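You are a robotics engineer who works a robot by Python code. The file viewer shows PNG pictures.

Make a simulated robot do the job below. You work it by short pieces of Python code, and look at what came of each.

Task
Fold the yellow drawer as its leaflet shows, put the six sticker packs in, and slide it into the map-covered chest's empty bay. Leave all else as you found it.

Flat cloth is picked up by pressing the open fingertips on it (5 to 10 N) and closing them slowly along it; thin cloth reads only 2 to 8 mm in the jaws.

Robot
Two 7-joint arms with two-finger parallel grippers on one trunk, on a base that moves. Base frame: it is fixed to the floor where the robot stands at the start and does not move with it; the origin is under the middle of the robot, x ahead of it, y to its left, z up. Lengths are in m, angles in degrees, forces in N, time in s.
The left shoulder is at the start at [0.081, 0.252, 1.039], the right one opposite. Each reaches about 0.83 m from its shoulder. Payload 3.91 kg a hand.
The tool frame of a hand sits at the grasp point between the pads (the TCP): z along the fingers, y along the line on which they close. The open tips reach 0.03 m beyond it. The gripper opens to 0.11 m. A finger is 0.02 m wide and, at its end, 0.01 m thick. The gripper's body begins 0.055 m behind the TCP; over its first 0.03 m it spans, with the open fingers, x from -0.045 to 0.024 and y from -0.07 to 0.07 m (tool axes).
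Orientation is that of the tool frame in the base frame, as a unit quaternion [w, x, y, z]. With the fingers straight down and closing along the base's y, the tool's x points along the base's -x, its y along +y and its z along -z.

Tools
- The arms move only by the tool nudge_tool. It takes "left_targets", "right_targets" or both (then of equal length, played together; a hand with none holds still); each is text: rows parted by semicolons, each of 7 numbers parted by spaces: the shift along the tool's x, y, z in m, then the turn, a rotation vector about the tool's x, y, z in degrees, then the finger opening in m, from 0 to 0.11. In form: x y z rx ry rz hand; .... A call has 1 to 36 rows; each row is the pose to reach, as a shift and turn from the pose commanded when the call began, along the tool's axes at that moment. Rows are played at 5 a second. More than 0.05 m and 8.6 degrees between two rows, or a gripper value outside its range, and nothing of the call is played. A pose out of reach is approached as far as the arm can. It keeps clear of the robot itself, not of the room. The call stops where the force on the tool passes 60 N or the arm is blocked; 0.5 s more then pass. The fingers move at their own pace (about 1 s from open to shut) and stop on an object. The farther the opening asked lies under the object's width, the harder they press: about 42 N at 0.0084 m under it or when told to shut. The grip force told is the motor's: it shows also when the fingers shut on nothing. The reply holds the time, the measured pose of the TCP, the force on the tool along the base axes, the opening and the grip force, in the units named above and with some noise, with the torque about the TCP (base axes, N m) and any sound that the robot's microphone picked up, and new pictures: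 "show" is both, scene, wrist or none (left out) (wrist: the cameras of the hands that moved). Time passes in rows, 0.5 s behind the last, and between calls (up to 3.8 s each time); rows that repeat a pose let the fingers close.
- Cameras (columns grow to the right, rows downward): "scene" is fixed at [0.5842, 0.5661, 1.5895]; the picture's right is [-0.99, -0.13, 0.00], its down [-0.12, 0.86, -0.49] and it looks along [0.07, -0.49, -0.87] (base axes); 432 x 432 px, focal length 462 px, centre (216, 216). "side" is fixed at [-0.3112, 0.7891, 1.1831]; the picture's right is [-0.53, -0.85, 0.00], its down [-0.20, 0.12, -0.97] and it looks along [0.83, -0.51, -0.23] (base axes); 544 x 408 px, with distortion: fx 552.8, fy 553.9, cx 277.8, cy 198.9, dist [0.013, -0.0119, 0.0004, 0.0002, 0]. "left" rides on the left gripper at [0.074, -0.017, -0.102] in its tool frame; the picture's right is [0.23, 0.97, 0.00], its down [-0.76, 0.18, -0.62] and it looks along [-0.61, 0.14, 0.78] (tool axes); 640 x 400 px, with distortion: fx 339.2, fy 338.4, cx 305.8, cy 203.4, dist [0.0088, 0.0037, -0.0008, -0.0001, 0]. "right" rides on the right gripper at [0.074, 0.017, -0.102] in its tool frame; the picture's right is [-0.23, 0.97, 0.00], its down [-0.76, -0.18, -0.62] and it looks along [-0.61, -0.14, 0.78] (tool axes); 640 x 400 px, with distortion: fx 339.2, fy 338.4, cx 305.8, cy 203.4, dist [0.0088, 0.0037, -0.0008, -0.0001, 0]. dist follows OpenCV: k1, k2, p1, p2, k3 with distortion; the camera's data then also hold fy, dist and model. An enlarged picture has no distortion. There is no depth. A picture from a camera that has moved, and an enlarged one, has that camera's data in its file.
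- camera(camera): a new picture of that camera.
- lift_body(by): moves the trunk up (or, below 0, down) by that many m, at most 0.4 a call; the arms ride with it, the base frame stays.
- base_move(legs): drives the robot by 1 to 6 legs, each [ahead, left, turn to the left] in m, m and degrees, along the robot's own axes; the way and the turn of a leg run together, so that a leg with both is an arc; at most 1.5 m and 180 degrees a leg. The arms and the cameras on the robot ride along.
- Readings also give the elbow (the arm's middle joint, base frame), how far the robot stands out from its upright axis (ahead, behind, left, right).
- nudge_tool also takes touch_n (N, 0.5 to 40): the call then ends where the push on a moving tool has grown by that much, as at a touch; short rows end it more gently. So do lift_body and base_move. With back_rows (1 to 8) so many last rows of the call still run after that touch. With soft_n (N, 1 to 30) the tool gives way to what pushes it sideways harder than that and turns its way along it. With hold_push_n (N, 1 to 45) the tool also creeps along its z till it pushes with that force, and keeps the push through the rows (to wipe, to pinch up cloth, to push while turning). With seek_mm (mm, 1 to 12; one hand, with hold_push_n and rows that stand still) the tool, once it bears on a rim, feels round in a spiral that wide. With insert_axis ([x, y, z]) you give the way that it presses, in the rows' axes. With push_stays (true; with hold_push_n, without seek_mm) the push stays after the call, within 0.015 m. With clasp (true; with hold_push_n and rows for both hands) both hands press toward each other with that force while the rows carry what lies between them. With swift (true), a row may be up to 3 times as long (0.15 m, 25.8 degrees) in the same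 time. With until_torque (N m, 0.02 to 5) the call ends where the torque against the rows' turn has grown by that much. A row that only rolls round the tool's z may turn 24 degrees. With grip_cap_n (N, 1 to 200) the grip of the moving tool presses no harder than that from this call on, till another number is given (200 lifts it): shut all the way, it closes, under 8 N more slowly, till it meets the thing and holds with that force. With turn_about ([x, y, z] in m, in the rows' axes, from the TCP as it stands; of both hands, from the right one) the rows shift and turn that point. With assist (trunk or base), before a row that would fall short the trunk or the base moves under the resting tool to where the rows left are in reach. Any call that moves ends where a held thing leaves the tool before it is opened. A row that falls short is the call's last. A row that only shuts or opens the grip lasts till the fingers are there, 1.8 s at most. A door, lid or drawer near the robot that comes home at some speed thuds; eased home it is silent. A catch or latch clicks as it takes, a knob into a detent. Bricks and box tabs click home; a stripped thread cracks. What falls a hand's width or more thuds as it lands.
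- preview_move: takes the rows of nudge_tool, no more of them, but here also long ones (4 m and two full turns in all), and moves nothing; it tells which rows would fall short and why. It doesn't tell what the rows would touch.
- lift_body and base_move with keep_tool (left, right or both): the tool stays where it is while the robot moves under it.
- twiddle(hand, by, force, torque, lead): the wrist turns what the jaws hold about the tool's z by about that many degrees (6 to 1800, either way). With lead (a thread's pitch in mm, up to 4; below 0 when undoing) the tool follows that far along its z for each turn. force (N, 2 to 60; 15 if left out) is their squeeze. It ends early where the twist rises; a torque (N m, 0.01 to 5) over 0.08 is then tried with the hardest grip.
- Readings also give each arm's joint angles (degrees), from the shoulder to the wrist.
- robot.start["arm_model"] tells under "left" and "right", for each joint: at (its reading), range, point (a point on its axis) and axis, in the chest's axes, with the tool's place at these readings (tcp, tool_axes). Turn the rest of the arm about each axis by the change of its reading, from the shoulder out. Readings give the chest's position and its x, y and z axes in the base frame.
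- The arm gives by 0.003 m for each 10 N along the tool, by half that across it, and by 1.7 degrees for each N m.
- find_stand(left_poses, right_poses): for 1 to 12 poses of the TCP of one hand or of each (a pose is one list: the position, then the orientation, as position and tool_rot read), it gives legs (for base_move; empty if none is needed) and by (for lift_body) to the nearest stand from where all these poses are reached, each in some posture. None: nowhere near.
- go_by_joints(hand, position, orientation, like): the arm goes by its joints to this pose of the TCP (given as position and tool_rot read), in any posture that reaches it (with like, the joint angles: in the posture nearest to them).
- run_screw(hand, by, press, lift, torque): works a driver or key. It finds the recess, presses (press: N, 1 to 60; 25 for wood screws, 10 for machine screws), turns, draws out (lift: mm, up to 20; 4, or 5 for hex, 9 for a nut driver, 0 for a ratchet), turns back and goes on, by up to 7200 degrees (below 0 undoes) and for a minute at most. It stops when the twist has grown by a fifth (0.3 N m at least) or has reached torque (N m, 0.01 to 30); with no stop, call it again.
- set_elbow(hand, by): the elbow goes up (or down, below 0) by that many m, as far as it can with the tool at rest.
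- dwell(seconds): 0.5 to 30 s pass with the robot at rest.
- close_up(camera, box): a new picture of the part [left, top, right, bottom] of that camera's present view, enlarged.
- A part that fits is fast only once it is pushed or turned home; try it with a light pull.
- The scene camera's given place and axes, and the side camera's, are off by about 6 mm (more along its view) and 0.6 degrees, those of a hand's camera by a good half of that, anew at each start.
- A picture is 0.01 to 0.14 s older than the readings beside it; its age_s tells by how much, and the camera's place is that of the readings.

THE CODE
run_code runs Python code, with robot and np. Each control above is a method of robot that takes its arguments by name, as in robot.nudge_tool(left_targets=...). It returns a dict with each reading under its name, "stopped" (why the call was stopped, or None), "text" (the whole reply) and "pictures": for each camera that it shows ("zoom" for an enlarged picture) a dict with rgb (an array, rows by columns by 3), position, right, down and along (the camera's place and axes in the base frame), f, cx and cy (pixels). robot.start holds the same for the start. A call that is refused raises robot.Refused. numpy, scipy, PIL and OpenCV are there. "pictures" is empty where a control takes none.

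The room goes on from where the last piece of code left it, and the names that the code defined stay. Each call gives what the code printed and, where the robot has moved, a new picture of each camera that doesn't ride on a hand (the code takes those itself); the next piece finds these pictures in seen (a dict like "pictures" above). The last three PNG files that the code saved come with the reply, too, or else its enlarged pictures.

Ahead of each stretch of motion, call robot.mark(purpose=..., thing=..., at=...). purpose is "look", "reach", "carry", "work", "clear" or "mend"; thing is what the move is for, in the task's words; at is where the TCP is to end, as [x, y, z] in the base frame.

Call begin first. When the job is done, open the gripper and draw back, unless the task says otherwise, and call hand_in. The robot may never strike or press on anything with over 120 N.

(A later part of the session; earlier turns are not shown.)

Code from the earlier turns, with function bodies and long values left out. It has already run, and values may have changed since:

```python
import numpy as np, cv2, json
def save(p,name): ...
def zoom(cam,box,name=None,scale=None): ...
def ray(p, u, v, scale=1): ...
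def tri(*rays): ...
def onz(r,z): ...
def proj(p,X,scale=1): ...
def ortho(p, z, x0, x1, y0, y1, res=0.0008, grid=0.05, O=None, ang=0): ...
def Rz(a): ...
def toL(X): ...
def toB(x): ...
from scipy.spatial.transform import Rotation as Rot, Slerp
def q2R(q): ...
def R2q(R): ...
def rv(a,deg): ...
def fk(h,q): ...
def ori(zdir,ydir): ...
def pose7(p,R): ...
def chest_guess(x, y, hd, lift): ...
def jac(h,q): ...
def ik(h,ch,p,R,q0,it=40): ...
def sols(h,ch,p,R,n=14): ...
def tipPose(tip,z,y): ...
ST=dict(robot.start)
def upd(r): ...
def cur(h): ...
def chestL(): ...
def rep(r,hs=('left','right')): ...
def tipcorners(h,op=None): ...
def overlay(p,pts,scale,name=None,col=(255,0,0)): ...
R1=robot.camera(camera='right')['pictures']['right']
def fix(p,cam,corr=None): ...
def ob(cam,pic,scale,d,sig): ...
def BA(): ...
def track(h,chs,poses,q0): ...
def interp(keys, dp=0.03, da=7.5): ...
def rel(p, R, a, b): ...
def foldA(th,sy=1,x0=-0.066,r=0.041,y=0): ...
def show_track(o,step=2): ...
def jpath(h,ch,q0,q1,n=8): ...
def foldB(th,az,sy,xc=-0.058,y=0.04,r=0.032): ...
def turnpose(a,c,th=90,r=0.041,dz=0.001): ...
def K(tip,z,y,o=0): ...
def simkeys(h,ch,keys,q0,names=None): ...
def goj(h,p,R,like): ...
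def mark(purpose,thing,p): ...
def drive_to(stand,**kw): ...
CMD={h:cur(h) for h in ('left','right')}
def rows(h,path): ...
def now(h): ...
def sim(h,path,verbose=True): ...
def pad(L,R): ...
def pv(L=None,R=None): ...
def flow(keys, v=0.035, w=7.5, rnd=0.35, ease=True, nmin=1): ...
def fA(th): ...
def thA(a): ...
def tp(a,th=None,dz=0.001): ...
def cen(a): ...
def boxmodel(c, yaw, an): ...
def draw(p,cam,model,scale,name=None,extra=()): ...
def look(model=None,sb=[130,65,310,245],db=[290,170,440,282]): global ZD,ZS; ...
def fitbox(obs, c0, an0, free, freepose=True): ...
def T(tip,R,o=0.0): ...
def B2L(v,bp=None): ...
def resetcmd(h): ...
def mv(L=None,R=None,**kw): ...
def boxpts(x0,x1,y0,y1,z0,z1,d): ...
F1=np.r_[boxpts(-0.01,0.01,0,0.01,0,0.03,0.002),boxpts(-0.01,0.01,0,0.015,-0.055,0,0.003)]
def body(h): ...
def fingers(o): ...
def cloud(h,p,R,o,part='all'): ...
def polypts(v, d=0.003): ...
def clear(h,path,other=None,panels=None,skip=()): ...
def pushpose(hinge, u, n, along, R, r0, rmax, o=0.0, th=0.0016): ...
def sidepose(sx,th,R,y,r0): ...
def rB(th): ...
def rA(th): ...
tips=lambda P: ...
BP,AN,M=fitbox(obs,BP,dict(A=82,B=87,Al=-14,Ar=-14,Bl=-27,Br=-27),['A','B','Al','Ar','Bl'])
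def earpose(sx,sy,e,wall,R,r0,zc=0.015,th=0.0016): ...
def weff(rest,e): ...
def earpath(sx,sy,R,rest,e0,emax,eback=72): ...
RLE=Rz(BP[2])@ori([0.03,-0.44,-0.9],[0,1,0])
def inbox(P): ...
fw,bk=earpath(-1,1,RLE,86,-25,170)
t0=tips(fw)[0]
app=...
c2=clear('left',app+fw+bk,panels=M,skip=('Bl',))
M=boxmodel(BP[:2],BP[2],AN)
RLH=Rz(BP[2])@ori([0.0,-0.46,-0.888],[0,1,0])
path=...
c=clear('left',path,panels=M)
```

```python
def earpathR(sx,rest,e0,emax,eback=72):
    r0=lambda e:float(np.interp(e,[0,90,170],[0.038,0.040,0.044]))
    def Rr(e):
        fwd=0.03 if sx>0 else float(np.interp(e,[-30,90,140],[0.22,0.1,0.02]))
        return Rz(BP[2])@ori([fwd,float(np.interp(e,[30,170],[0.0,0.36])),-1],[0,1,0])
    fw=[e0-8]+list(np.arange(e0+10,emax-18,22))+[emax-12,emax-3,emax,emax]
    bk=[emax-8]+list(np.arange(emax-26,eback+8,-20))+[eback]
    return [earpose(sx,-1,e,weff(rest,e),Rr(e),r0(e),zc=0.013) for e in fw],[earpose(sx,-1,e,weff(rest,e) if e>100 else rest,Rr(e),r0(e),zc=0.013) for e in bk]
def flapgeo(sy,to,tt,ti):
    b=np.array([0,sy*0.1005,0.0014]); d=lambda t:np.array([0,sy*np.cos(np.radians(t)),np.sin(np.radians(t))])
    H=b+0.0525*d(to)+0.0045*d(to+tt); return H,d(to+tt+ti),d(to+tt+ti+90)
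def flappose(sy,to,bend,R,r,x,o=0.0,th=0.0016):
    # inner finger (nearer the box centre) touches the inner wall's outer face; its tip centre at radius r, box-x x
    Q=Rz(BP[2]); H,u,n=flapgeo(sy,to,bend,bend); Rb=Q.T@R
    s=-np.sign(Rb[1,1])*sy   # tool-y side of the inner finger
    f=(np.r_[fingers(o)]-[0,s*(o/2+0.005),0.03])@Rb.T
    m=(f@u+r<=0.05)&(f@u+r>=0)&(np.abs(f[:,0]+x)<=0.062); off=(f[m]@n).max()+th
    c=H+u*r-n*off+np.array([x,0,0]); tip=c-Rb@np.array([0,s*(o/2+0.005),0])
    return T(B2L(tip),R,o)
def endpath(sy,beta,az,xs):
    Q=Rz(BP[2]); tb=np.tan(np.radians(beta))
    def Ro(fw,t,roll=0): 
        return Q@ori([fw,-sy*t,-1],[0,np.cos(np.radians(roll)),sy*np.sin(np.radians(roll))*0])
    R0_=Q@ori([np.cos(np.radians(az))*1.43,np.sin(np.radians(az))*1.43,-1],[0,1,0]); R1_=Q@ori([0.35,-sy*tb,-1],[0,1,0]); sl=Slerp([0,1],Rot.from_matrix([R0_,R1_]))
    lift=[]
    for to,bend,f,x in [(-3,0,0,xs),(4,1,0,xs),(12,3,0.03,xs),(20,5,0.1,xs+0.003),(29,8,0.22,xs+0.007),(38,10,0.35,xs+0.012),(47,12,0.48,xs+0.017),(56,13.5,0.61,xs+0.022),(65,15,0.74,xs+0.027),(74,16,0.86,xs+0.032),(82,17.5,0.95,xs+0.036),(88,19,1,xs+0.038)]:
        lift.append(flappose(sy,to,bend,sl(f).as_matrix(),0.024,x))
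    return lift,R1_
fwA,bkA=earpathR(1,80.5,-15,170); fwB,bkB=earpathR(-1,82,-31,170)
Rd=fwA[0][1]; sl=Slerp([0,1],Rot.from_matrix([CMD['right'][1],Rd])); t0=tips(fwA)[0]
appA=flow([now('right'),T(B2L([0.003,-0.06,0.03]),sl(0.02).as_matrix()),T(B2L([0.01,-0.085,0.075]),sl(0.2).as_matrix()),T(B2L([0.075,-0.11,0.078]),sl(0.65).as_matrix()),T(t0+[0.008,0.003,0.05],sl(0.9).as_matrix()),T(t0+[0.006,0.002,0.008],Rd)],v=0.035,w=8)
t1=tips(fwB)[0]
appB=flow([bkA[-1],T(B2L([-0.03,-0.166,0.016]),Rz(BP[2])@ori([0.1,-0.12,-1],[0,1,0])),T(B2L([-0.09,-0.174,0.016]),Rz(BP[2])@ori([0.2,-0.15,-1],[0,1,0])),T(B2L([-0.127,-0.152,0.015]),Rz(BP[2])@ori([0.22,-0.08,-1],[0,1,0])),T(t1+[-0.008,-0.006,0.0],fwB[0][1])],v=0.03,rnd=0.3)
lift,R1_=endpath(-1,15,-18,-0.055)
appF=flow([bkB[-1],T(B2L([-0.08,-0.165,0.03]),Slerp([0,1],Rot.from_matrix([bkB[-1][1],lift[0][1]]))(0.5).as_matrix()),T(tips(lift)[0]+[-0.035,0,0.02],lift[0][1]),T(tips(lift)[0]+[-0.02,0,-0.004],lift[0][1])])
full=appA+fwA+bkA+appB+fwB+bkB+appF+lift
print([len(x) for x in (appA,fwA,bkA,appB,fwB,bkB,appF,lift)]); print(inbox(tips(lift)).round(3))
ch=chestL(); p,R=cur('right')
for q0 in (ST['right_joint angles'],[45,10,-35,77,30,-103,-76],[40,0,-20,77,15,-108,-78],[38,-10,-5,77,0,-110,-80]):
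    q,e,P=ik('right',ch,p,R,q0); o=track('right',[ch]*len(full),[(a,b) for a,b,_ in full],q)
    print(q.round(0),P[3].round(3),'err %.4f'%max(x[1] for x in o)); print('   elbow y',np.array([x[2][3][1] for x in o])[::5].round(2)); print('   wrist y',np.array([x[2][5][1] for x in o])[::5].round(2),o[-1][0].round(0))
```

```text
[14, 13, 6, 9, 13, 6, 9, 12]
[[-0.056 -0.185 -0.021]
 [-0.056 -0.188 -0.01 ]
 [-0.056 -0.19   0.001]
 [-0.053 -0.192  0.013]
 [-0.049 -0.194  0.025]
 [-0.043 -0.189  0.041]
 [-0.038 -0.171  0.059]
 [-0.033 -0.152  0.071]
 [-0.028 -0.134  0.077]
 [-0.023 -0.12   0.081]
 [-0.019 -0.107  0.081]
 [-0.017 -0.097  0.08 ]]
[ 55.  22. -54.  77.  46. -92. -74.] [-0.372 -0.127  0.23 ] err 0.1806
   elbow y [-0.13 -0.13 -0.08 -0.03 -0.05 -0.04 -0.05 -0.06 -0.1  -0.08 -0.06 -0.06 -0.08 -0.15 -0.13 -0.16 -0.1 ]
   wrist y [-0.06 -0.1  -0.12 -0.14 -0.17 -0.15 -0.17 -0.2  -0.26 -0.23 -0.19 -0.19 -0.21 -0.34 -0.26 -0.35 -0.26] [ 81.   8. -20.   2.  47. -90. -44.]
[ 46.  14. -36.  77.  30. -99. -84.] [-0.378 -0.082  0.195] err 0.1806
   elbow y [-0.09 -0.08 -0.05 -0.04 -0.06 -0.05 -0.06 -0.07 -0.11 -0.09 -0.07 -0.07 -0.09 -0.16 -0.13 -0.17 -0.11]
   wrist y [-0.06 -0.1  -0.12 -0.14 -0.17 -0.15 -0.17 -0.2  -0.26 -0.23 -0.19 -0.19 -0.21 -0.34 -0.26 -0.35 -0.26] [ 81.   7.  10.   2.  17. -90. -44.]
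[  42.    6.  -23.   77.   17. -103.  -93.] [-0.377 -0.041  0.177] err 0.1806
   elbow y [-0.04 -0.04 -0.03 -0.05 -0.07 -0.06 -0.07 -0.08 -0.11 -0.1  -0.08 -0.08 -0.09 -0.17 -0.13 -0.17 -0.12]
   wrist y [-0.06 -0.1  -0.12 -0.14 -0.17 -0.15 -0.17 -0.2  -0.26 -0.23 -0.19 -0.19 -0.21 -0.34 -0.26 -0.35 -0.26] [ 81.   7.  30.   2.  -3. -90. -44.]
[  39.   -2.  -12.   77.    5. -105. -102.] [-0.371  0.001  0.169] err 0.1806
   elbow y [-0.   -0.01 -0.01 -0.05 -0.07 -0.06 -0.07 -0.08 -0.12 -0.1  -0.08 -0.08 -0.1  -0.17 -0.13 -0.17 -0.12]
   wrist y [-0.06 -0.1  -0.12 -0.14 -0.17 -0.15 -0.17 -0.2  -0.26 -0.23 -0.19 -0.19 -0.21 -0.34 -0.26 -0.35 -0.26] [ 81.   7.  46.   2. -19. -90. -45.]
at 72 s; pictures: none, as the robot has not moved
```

```python
def earpathR(sx,rest,e0,emax,eback=72):
    r0=lambda e:float(np.interp(e,[0,90,170],[0.038,0.040,0.044]))
    def Rr(e):
        fwd=float(np.interp(e,[-20,90,170],[0.28,0.12,0.15])) if sx>0 else float(np.interp(e,[-30,90,140],[0.2,0.1,0.02]))
        return Rz(BP[2])@ori([fwd,float(np.interp(e,[30,170],[-0.03,0.36])),-1],[0,1,0])
    fw=[e0-8]+list(np.arange(e0+10,emax-18,22))+[emax-12,emax-3,emax,emax]
    bk=[emax-8]+list(np.arange(emax-26,eback+8,-20))+[eback]
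    return [earpose(sx,-1,e,weff(rest,e),Rr(e),r0(e),zc=0.013) for e in fw],[earpose(sx,-1,e,weff(rest,e) if e>100 else rest,Rr(e),r0(e),zc=0.013) for e in bk]
fwA,bkA=earpathR(1,80.5,-15,171); fwB,bkB=earpathR(-1,82,-31,170)
Rd=fwA[0][1]; sl=Slerp([0,1],Rot.from_matrix([CMD['right'][1],Rd])); t0=tips(fwA)[0]
appA=flow([now('right'),T(B2L([0.003,-0.06,0.03]),sl(0.02).as_matrix()),T(B2L([0.01,-0.085,0.075]),sl(0.25).as_matrix()),T(B2L([0.075,-0.11,0.078]),sl(0.65).as_matrix()),T(t0+[0.006,0.003,0.05],sl(0.9).as_matrix()),T(t0+[0.005,0.002,0.008],Rd)],v=0.035,w=8)
t1=tips(fwB)[0]
appB=flow([bkA[-1],T(B2L([-0.03,-0.166,0.016]),Rz(BP[2])@ori([0.15,-0.12,-1],[0,1,0])),T(B2L([-0.09,-0.174,0.016]),Rz(BP[2])@ori([0.2,-0.15,-1],[0,1,0])),T(B2L([-0.127,-0.152,0.015]),Rz(BP[2])@ori([0.2,-0.08,-1],[0,1,0])),T(t1+[-0.008,-0.006,0.0],fwB[0][1])],v=0.03,rnd=0.3)
appF=flow([bkB[-1],T(B2L([-0.08,-0.165,0.03]),Slerp([0,1],Rot.from_matrix([bkB[-1][1],lift[0][1]]))(0.5).as_matrix()),T(tips(lift)[0]+[-0.035,0,0.02],lift[0][1]),T(tips(lift)[0]+[-0.02,0,-0.004],lift[0][1])])
full=appA+fwA+bkA+appB+fwB+bkB+appF+lift
for q0 in (ST['right_joint angles'],[45,10,-35,77,30,-103,-76],[40,0,-20,77,15,-108,-78],[38,-10,-5,77,0,-110,-80]):
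    q,e,P=ik('right',ch,p,R,q0); o=track('right',[ch]*len(full),[(a,b) for a,b,_ in full],q)
    print(q.round(0),P[3].round(3),'err %.4f'%max(x[1] for x in o),'min q4',min(x[0][3] for x in o)); print('   elbow y',np.array([x[2][3][1] for x in o])[::5].round(2)); print('   wrist y',np.array([x[2][5][1] for x in o])[::5].round(2),o[-1][0].round(0))
print(inbox(tips(fwA)).round(3))
c=clear('right',appA+fwA[:1],panels=M); c2=clear('right',appA+fwA+bkA,panels=M,skip=('Ar',))
```

```text
[ 55.  22. -54.  77.  46. -92. -74.] [-0.372 -0.127  0.23 ] err 0.0003 min q4 51.52499349530256
   elbow y [-0.13 -0.14 -0.1  -0.09 -0.11 -0.09 -0.11 -0.15 -0.16 -0.15 -0.12 -0.12 -0.14 -0.13 -0.1  -0.17 -0.17]
   wrist y [-0.06 -0.11 -0.12 -0.13 -0.14 -0.13 -0.14 -0.15 -0.13 -0.15 -0.14 -0.14 -0.16 -0.15 -0.15 -0.18 -0.16] [ 42.  33. -28.  94.  57. -87.   1.]
[ 46.  14. -36.  77.  30. -99. -84.] [-0.378 -0.082  0.195] err 0.0003 min q4 51.52283799406025
   elbow y [-0.09 -0.09 -0.06 -0.05 -0.05 -0.04 -0.05 -0.07 -0.06 -0.07 -0.04 -0.05 -0.06 -0.02 -0.   -0.07 -0.07]
   wrist y [-0.06 -0.11 -0.12 -0.13 -0.14 -0.13 -0.14 -0.15 -0.13 -0.15 -0.14 -0.14 -0.16 -0.15 -0.15 -0.18 -0.16] [  35.   13.   -4.   94.   36. -103.  -15.]
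[  42.    6.  -23.   77.   17. -103.  -93.] [-0.377 -0.041  0.177] err 0.0003 min q4 51.5204659814385
   elbow y [-0.04 -0.04 -0.02 -0.02 -0.01  0.   -0.01 -0.02  0.01 -0.01  0.01 -0.01 -0.03  0.03  0.04 -0.02 -0.03]
   wrist y [-0.06 -0.11 -0.12 -0.13 -0.14 -0.13 -0.14 -0.15 -0.13 -0.15 -0.14 -0.14 -0.16 -0.15 -0.15 -0.18 -0.16] [  35.    4.    4.   94.   26. -108.  -23.]
[  39.   -2.  -12.   77.    5. -105. -102.] [-0.371  0.001  0.169] err 0.0003 min q4 51.51797157204734
   elbow y [-0.   -0.    0.01  0.01  0.02  0.03  0.02  0.02  0.07  0.03  0.05  0.06  0.06  0.12  0.12  0.07  0.06]
   wrist y [-0.06 -0.11 -0.12 -0.13 -0.14 -0.13 -0.14 -0.15 -0.13 -0.15 -0.14 -0.14 -0.16 -0.15 -0.15 -0.18 -0.16] [  42.  -17.   28.   94.   -4. -113.  -48.]
[[ 0.11  -0.121  0.013]
 [ 0.098 -0.133  0.013]
 [ 0.084 -0.143  0.013]
 [ 0.065 -0.146  0.013]
 [ 0.044 -0.137  0.013]
 [ 0.029 -0.117  0.013]
 [ 0.024 -0.1    0.013]
 [ 0.025 -0.084  0.013]
 [ 0.034 -0.068  0.013]
 [ 0.04  -0.061  0.013]
 [ 0.048 -0.057  0.013]
 [ 0.051 -0.056  0.013]
 [ 0.051 -0.056  0.013]]
clearance {'hand': 0.02, 'table': 0.0, 'wall': 0.074, 'base': 0.001, 'A': 0.015, 'Ar': 0.007}
clearance {'hand': 0.02, 'table': 0.0, 'wall': 0.049, 'base': 0.001, 'A': 0.006, 'or': 0.008, 'tr': 0.009, 'ir': 0.01}
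at 72 s; pictures: none, as the robot has not moved
```

```python
mark('reach','yellow drawer ear',appA[-1][0])
r=upd(robot.set_elbow(hand='right',by=-0.042)); rep(r); resetcmd('right')
appA=flow([now('right'),T(B2L([0.003,-0.06,0.03]),sl(0.02).as_matrix()),T(B2L([0.01,-0.085,0.075]),sl(0.25).as_matrix()),T(B2L([0.075,-0.11,0.078]),sl(0.65).as_matrix()),T(t0+[0.006,0.003,0.05],sl(0.9).as_matrix()),T(t0+[0.005,0.002,0.008],Rd)],v=0.035,w=8)
if pv(R=appA+fwA+bkA):
    mark('work','yellow drawer ear',fwA[-1][0])
    r=mv(R=appA+fwA+bkA); rep(r,('left',))
    RC=robot.camera(camera='right')['pictures']['right']; M1=boxmodel(BP[:2],BP[2],dict(AN,Ar=90)); draw(RC,'right',M1,2,'z2.png')
```

```text
t 73.2 stopped: None
left tcp [-0.0756  0.0495  0.0303] tip [-0.0748  0.0358  0.0036] z [ 0.026 -0.458 -0.889] y [-0.051  0.887 -0.459] 
    F [-1.5  3.8 13.7] T [ 0.07  0.07 -0.03] open 0.0 grip 32.2 elbow [-0.236  0.4    0.159] q [36.0, -8.1, -36.6, 77.9, 20.9, -78.3, 64.1]
right tcp [-0.0693 -0.0519  0.0331] tip [-0.0689 -0.0519  0.0031] z [ 0.014 -0.001 -1.   ] y [-0.999 -0.04  -0.014] 
    F [-1.1 -1.1 13.7] T [-0.03  0.05  0.02] open 0.0 grip 32.9 elbow [-0.375 -0.08   0.194] q [46.3, 13.4, -35.3, 76.8, 29.7, -99.4, -84.2]
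sim right 33 rows; end q [ 48.   6.  -8.  65.  18. -95. -20.] maxerr 0.0003 elbow y min -0.093 wrist y min -0.156 end elbow [-0.36 -0.06  0.2 ]
preview: every row is in reach
right off by [-1.7  1.3 -3.4] mm 0.56 deg
t 80.1 stopped: None
right tcp [-0.0383 -0.1341  0.0392] tip [-0.0343 -0.1311  0.0096] z [ 0.131  0.099 -0.986] y [-0.071  0.993  0.09 ] 
    F [-0.5  0.5  0. ] T [-0.04  0.01  0.03] open 0.0 grip 32.4 elbow [-0.353 -0.055  0.201] q [47.5, 6.1, -8.5, 64.8, 17.7, -95.1, -19.6]
  | right joints allow a turn about the tool's z of: [170.0, -170.0]
t 80.1 stopped: None
left tcp [-0.0742  0.0494  0.032 ] tip [-0.0734  0.0356  0.0053] z [ 0.026 -0.458 -0.889] y [-0.051  0.887 -0.459] 
    F [-2.6  4.8 13.8] T [ 0.06  0.06 -0.03] open 0.0 grip 32.7 elbow [-0.236  0.4    0.159] q [36.0, -8.1, -36.6, 77.9, 20.9, -78.4, 64.1]
  | right joints allow a turn about the tool's z of: [170.0, -170.0]
at 80 s; pictures: scene, side, z2.png
```

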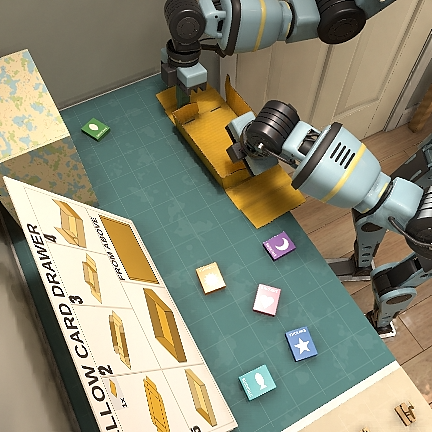

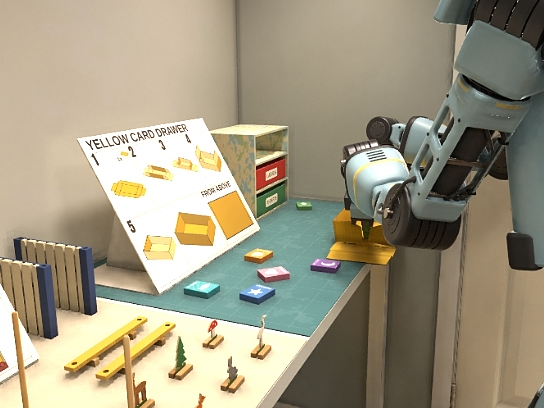

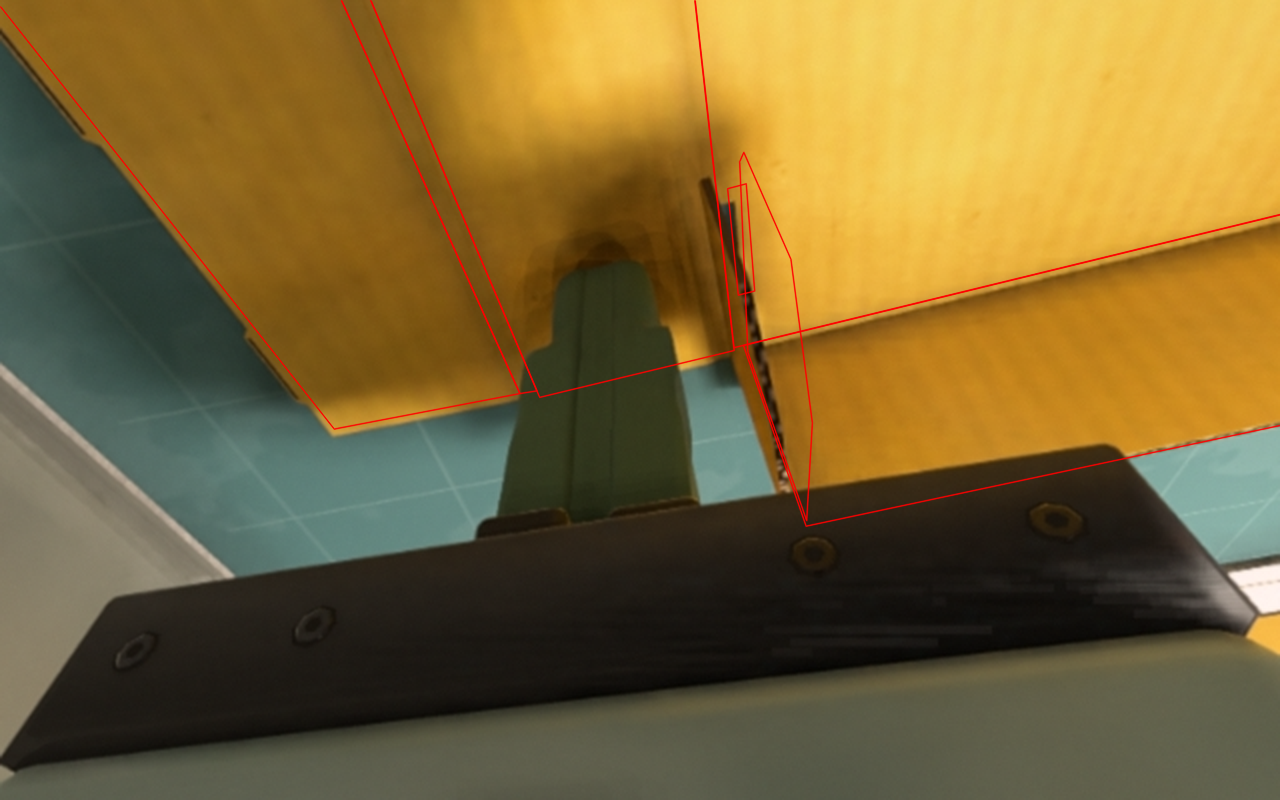

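```python
def blend(h,f=0.6):
    p,R=cur(h); CMD[h]=(CMD[h][0]+f*(p-CMD[h][0]),CMD[h][1])
blend('right')
AN.update(Ar=87); M=boxmodel(BP[:2],BP[2],AN)
fwB,bkB=earpathR(-1,82,-31,171); t1=tips(fwB)[0]
appB=flow([now('right'),T(B2L([-0.03,-0.168,0.016]),Rz(BP[2])@ori([0.15,-0.12,-1],[0,1,0])),T(B2L([-0.09,-0.176,0.016]),Rz(BP[2])@ori([0.2,-0.15,-1],[0,1,0])),T(B2L([-0.13,-0.152,0.015]),Rz(BP[2])@ori([0.2,-0.08,-1],[0,1,0])),T(t1+[-0.008,-0.006,0.0],fwB[0][1])],v=0.03,rnd=0.3)
c=clear('right',appB+fwB[:1],panels=M); c2=clear('right',appB+fwB+bkB,panels=M,skip=('Br',))
if c['Br']>0.002 and c2['B']>0.001 and c2['Ar']>0.002 and c2['wall']>0.015 and pv(R=appB+fwB+bkB):
    mark('work','yellow drawer ear',fwB[-1][0])
    r=mv(R=appB+fwB+bkB)
    RC=robot.camera(camera='right')['pictures']['right']; M1=boxmodel(BP[:2],BP[2],dict(AN,Br=90)); draw(RC,'right',M1,2,'z2.png')
    ZS=zoom('scene',[140,70,260,190]); draw(ZS,'scene',M1,2.3,'z3.png')
```

```text
clearance {'hand': 0.086, 'table': 0.009, 'wall': 0.025, 'base': 0.022, 'Ar': 0.017, 'B': 0.028, 'Br': 0.002, 'or': 0.008, 'tr': 0.009, 'ir': 0.01}
clearance {'hand': 0.04, 'table': 0.009, 'wall': 0.025, 'base': 0.008, 'Ar': 0.017, 'B': 0.008, 'or': 0.008, 'tr': 0.009, 'ir': 0.01}
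sim right 28 rows; end q [  37.   11.   -7.   83.   20. -103.  -18.] maxerr 0.0003 elbow y min -0.075 wrist y min -0.157 end elbow [-0.41 -0.06  0.16]
preview: every row is in reach
right off by [ 0.2 -1.9 -2.5] mm 0.5 deg
t 86.8 stopped: None
right tcp [-0.1052 -0.1385  0.0402] tip [-0.1021 -0.1356  0.0105] z [ 0.101  0.097 -0.99 ] y [-0.067  0.994  0.091] 
    F [ 0.1 -0.1  0.2] T [ 0.02  0.02 -0.01] open 0.0 grip 32.9 elbow [-0.412 -0.062  0.164] q [36.8, 10.1, -6.2, 82.0, 19.7, -103.2, -18.8]
  | right joints allow a turn about the tool's z of: [130.0, -180.0]
at 87 s; pictures: scene, side, z2.png, z3.png
```

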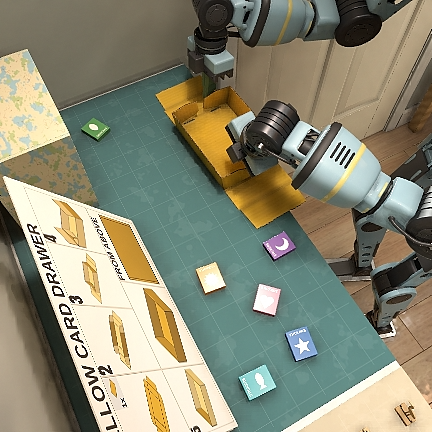

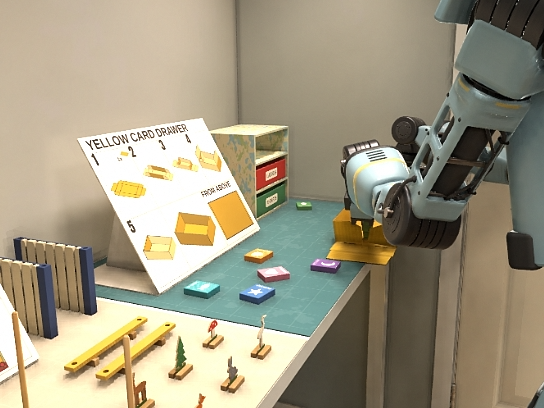

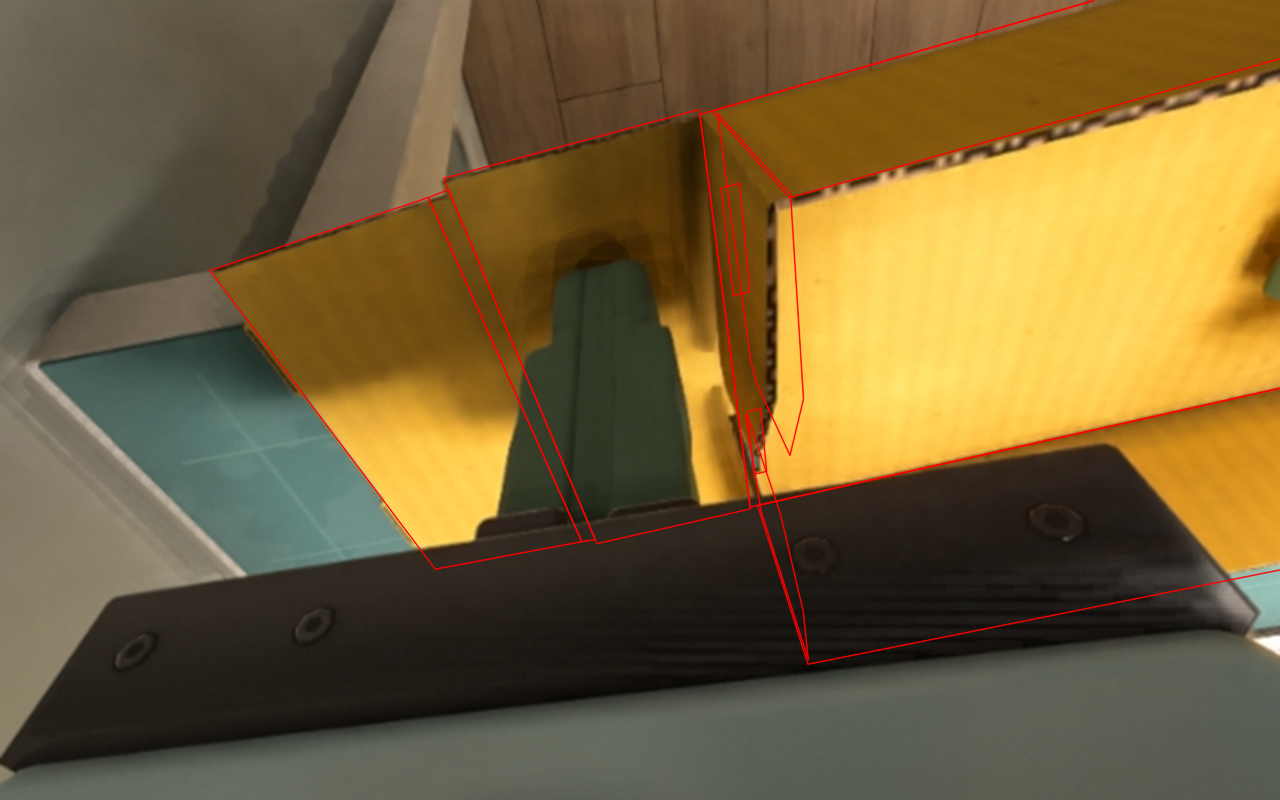

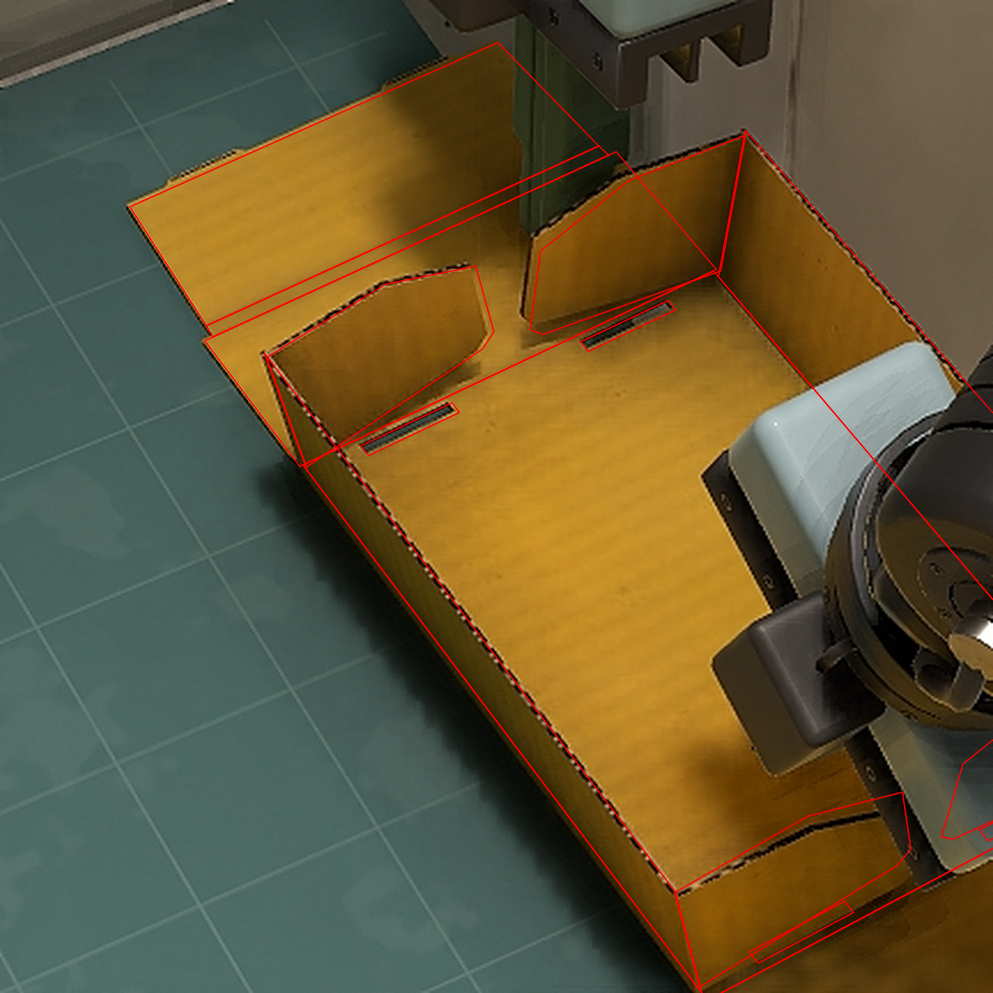

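```python
blend('right'); AN.update(Br=87,Al=85,Bl=86); M=boxmodel(BP[:2],BP[2],AN)
def endpath(sy,beta,az,xs):
    Q=Rz(BP[2]); tb=np.tan(np.radians(beta))
    R0_=Q@ori([np.cos(np.radians(az))*1.43,np.sin(np.radians(az))*1.43,-1],[0,1,0]); R1_=Q@ori([0.3,-sy*tb,-1],[0,1,0]); sl=Slerp([0,1],Rot.from_matrix([R0_,R1_]))
    lift=[]
    for to,bend,f,dx,o in [(-3,0,0,0,0),(4,1,0,0,0),(12,3,0.03,0,0),(20,5,0.1,0.003,0),(28,7.5,0.2,0.007,0),(36,9.5,0.31,0.012,0),(44,11,0.43,0.017,0),(52,12.5,0.55,0.022,0),(60,14,0.67,0.027,0),(68,15.5,0.78,0.032,0),(76,16.5,0.88,0.037,0.008),(83,18,0.96,0.041,0.022),(88,20,1,0.044,0.036),(89,22,1,0.045,0.044)]:
        lift.append(flappose(sy,to,bend,sl(f).as_matrix(),0.022,xs+dx,o))
    return lift,R1_
lift,R1_=endpath(-1,15,-18,-0.056)
t0=tips(lift)[0]; print(t0, tips(lift)[1:4])
sl=Slerp([0,1],Rot.from_matrix([CMD['right'][1],lift[0][1]]))
appF=flow([now('right'),T(B2L([-0.06,-0.165,0.022]),sl(0.4).as_matrix()),T(t0+[-0.033,0,0.032],sl(0.8).as_matrix()),T(t0+[-0.028,0,0.002],lift[0][1]),T(t0+[-0.010,0,-0.002],lift[0][1])],v=0.028,rnd=0.3)
c=clear('right',appF+lift[:1],panels=M); c2=clear('right',appF+lift,panels=M,skip=('or','tr','ir'))
ok=pv(R=appF+lift)
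```

```text
[-0.1215 -0.1927 -0.0205] [[-0.1214 -0.1955 -0.0104]
 [-0.1212 -0.1977  0.0018]
 [-0.118  -0.1987  0.0129]]
clearance {'hand': 0.086, 'table': 0.009, 'wall': 0.021, 'base': 0.022, 'B': 0.024, 'Br': 0.018, 'or': 0.009, 'tr': 0.009, 'ir': 0.005}
clearance {'hand': 0.086, 'table': 0.009, 'wall': 0.006, 'base': 0.022, 'B': 0.022, 'Br': 0.018}
sim right 23 rows; end q [  39.   12.   -3.   87.   34. -104.  -18.] maxerr 0.0003 elbow y min -0.078 wrist y min -0.187 end elbow [-0.41 -0.08  0.17]
preview: every row is in reach
at 87 s; pictures: scene, side
```

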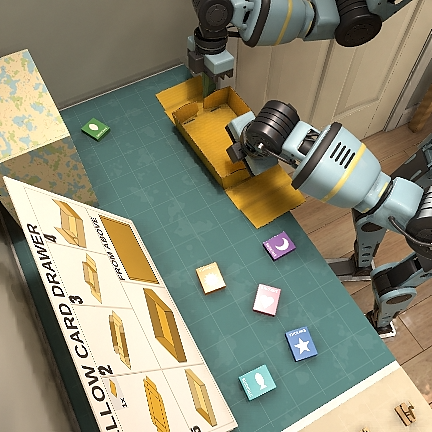

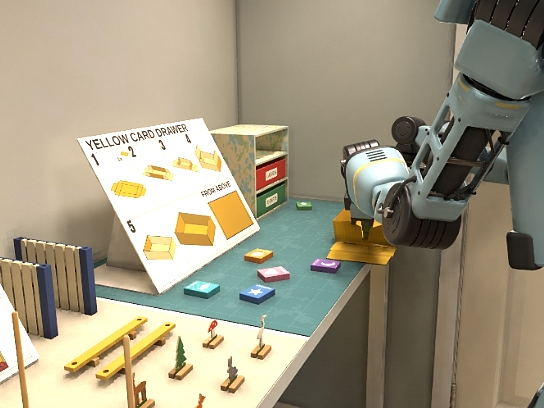

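```python
def flappose(sy,to,bend,R,r,x,o=0.0,th=0.0016):
    Q=Rz(BP[2]); H,u,n=flapgeo(sy,to,bend,bend); Rb=Q.T@R
    s=-np.sign(Rb[1,1])*sy
    f=(np.r_[fingers(o)] if bend==0 else (F1+[0,o/2,0])*[1,s,1]) -[0,s*(o/2+0.005),0.03]; f=f@Rb.T
    if o==0 and bend>0: f=(np.r_[fingers(o)]-[0,s*0.005,0.03])@Rb.T
    m=(f@u+r<=0.05)&(f@u+r>=-0.055)&(np.abs(f[:,0]+x)<=(0.065 if r<0 else 0.062)); off=(f[m]@n).max()+th
    c=H+u*r-n*off+np.array([x,0,0]); tip=c-Rb@np.array([0,s*(o/2+0.005),0])
    return T(B2L(tip),R,o)
def endpath(sy,beta,az,xs):
    Q=Rz(BP[2]); tb=np.tan(np.radians(beta))
    R0_=Q@ori([np.cos(np.radians(az))*1.43,np.sin(np.radians(az))*1.43,-1],[0,1,0]); R1_=Q@ori([0.3,-sy*tb,-1],[0,1,0]); sl=Slerp([0,1],Rot.from_matrix([R0_,R1_]))
    lift=[]
    for to,bend,r,f,dx,o in [(-4,0,-0.017,0,0,0),(8,0,-0.016,0,0,0),(21,0,-0.014,0.05,0.001,0),(33,0,-0.011,0.15,0.004,0),(44,0,-0.006,0.28,0.010,0),(53,3,0.002,0.41,0.016,0),(61,7,0.009,0.54,0.022,0),(68,11,0.015,0.67,0.028,0),(74,14,0.020,0.79,0.034,0),(80,16.5,0.022,0.9,0.039,0.008),(85,18.5,0.023,0.97,0.043,0.022),(88,21,0.024,1,0.045,0.036),(89,23,0.024,1,0.046,0.044)]:
        lift.append(flappose(sy,to,bend,sl(f).as_matrix(),r,xs+dx,o))
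    return lift,R1_
lift,R1_=endpath(-1,15,-18,-0.055)
t0=tips(lift)[0]; print(tips(lift).round(3))
sl=Slerp([0,1],Rot.from_matrix([CMD['right'][1],lift[0][1]]))
appF=flow([now('right'),T(B2L([-0.06,-0.145,0.022]),sl(0.4).as_matrix()),T(t0+[-0.036,0,0.032],sl(0.8).as_matrix()),T(t0+[-0.032,0,0.002],lift[0][1]),T(t0+[-0.012,0,-0.003],lift[0][1])],v=0.028,rnd=0.3)
c=clear('right',appF+lift[:1],panels=M); c2=clear('right',appF+lift,panels=M,skip=('or','tr','ir'))
ok=pv(R=appF+lift)
if ok and c2['wall']>0.018 and c2['table']>0.003 and min(c['or'],c['Br'],c['B'],c2['Br'],c2['B'])>0.002:
    mark('work','yellow drawer end wall',lift[-1][0])
    r=mv(R=appF+lift); rep(r,('left',))
    RC=robot.camera(camera='right')['pictures']['right']; M1=boxmodel(BP[:2],BP[2],dict(AN,**{'or':89,'tr':23,'ir':23})); draw(RC,'right',M1,2,'z2.png')
    ZS=zoom('scene',[140,60,260,180]); draw(ZS,'scene',M1,2.3,'z3.png')
```

```text
[[-0.123 -0.153 -0.022]
 [-0.122 -0.158 -0.014]
 [-0.121 -0.164 -0.005]
 [-0.117 -0.17   0.   ]
 [-0.111 -0.177  0.01 ]
 [-0.105 -0.179  0.031]
 [-0.099 -0.164  0.054]
 [-0.094 -0.143  0.069]
 [-0.089 -0.131  0.077]
 [-0.084 -0.123  0.079]
 [-0.079 -0.12   0.078]
 [-0.077 -0.119  0.075]
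 [-0.076 -0.12   0.073]]
clearance {'hand': 0.084, 'table': 0.01, 'wall': 0.048, 'base': 0.021, 'B': 0.023, 'Br': 0.016, 'or': 0.003, 'tr': 0.006, 'ir': 0.01}
clearance {'hand': 0.084, 'table': 0.006, 'wall': 0.022, 'base': 0.021, 'B': 0.019, 'Br': 0.016}
sim right 22 rows; end q [  39.   13.   -5.   87.   35. -103.  -16.] maxerr 0.0002 elbow y min -0.082 wrist y min -0.178 end elbow [-0.41 -0.08  0.18]
preview: every row is in reach
right off by [ 0.1  1.1 -1.4] mm 0.53 deg
t 91.7 stopped: None
right tcp [-0.0834 -0.1269  0.0994] tip [-0.0757 -0.119   0.0715] z [ 0.256  0.262 -0.931] y [-0.128  0.963  0.236] 
    F [ 0.5 -0.9  0.3] T [0.01 0.   0.03] open 0.0438 grip 0.0 elbow [-0.407 -0.084  0.176] q [39.5, 13.4, -5.3, 86.6, 35.4, -103.3, -16.2]
  | right joints allow a turn about the tool's z of: [150.0, -170.0]
t 91.7 stopped: None
left tcp [-0.0749  0.0509  0.0333] tip [-0.074   0.037   0.0067] z [ 0.029 -0.462 -0.886] y [-0.053  0.885 -0.463] 
    F [-1.9  8.2 15.4] T [ 0.18 -0.09  0.06] open 0.0 grip 33.1 elbow [-0.234  0.402  0.164] q [35.8, -7.9, -36.5, 78.6, 20.9, -78.5, 64.1]
  | right joints allow a turn about the tool's z of: [150.0, -170.0]
at 94 s; pictures: scene, side, z2.png, z3.png
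```

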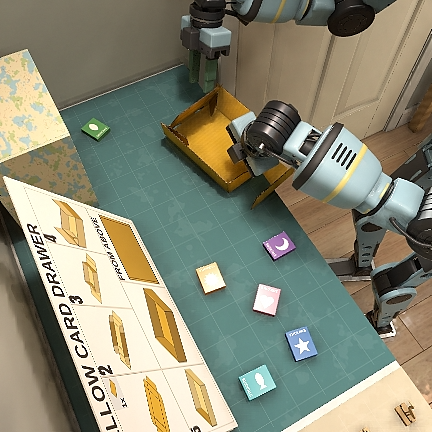

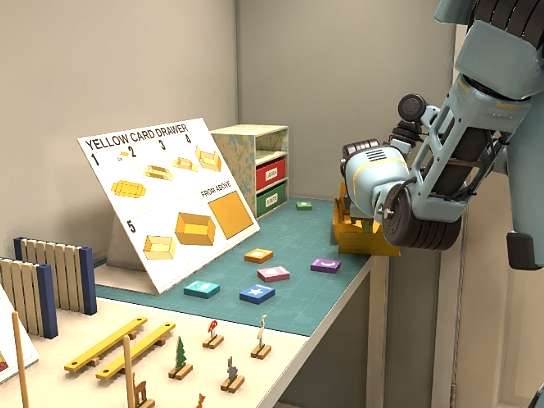

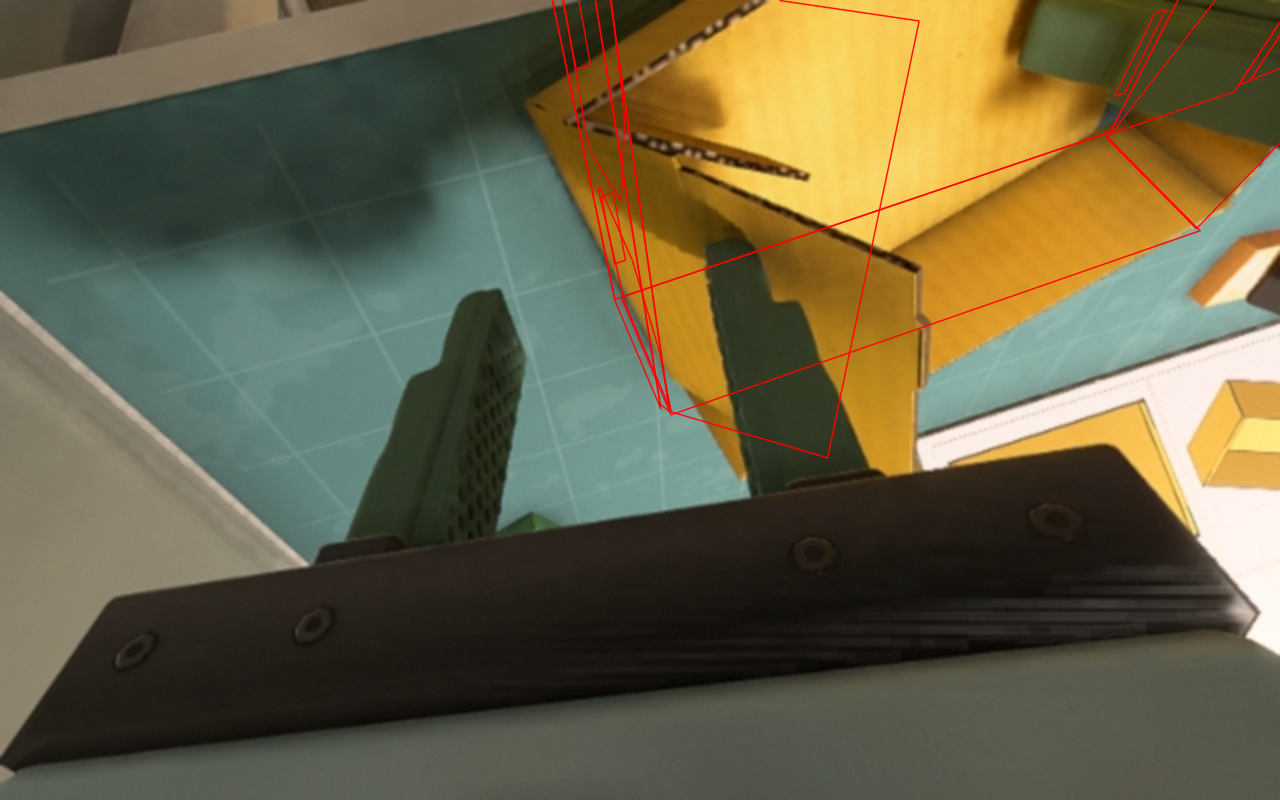

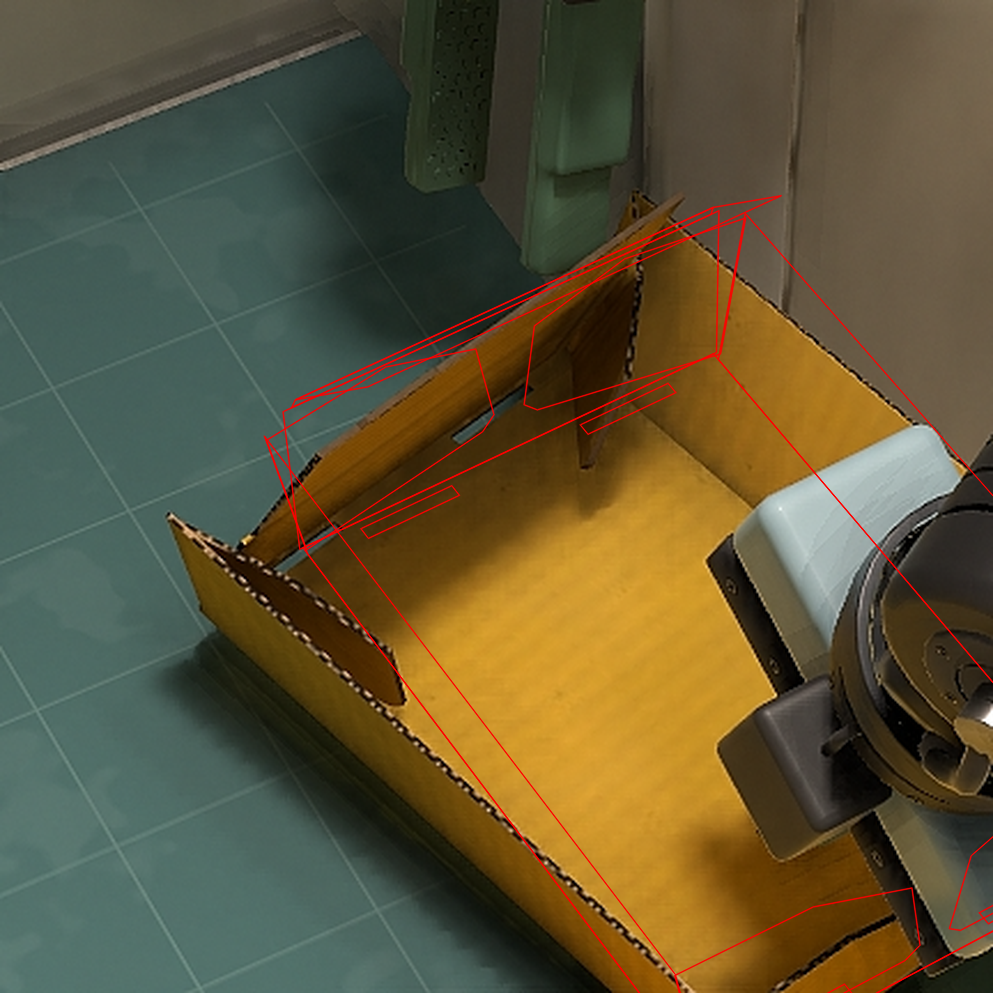

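```python
print(r['text'])
ZS=zoom('scene',[145,65,315,235],'z1.png',2.3); ZD=zoom('side',[310,170,430,270],'z2.png',2)
LC=robot.camera(camera='left')['pictures']['left']; overlay(LC,[],2,'z3.png');
```

```text
time: 91.7
left_position: [0.6094, -0.0031, 0.8353]
left_tool_rot: [0.082, -0.331, 0.913, -0.224]
left_contact_force: [-6.4, 5.5, 15.4]
left_still pressing with: 14
left_ft_torque: [0.2, 0.03, 0.06]
left_opening: 0.0
left_grasp_force: 33.1
left_joint angles: [35.8, -7.9, -36.5, 78.6, 20.9, -78.5, 64.1]
left_elbow: [0.2726, 0.1851, 0.9664]
right_position: [0.7081, -0.1512, 0.9014]
right_tool_rot: [0.09, -0.352, 0.917, 0.163]
right_contact_force: [0.9, -0.4, 0.3]
right_ft_torque: [0.01, 0.01, 0.03]
right_opening: 0.0438
right_grasp_force: 0.0
right_joint angles: [39.5, 13.4, -5.3, 86.6, 35.4, -103.3, -16.2]
right_elbow: [0.4223, -0.3086, 0.9775]
right joints allow a turn about the tool's z of: [150.0, -170.0]
trunk travel left (down, up): [-0.5, 0.014]
robot x, y, heading: [0.1489, -0.0415, 14.4]
stands out: [0.555, 0.28, 0.315, 0.391]
chest position: [0.1437, -0.043, 1.2511]
chest axes: [[0.9524, 0.2436, -0.1831], [-0.2479, 0.9688, -0.0006], [0.1773, 0.0459, 0.9831]]
at 101 s; pictures: z1.png, z2.png, z3.png
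```

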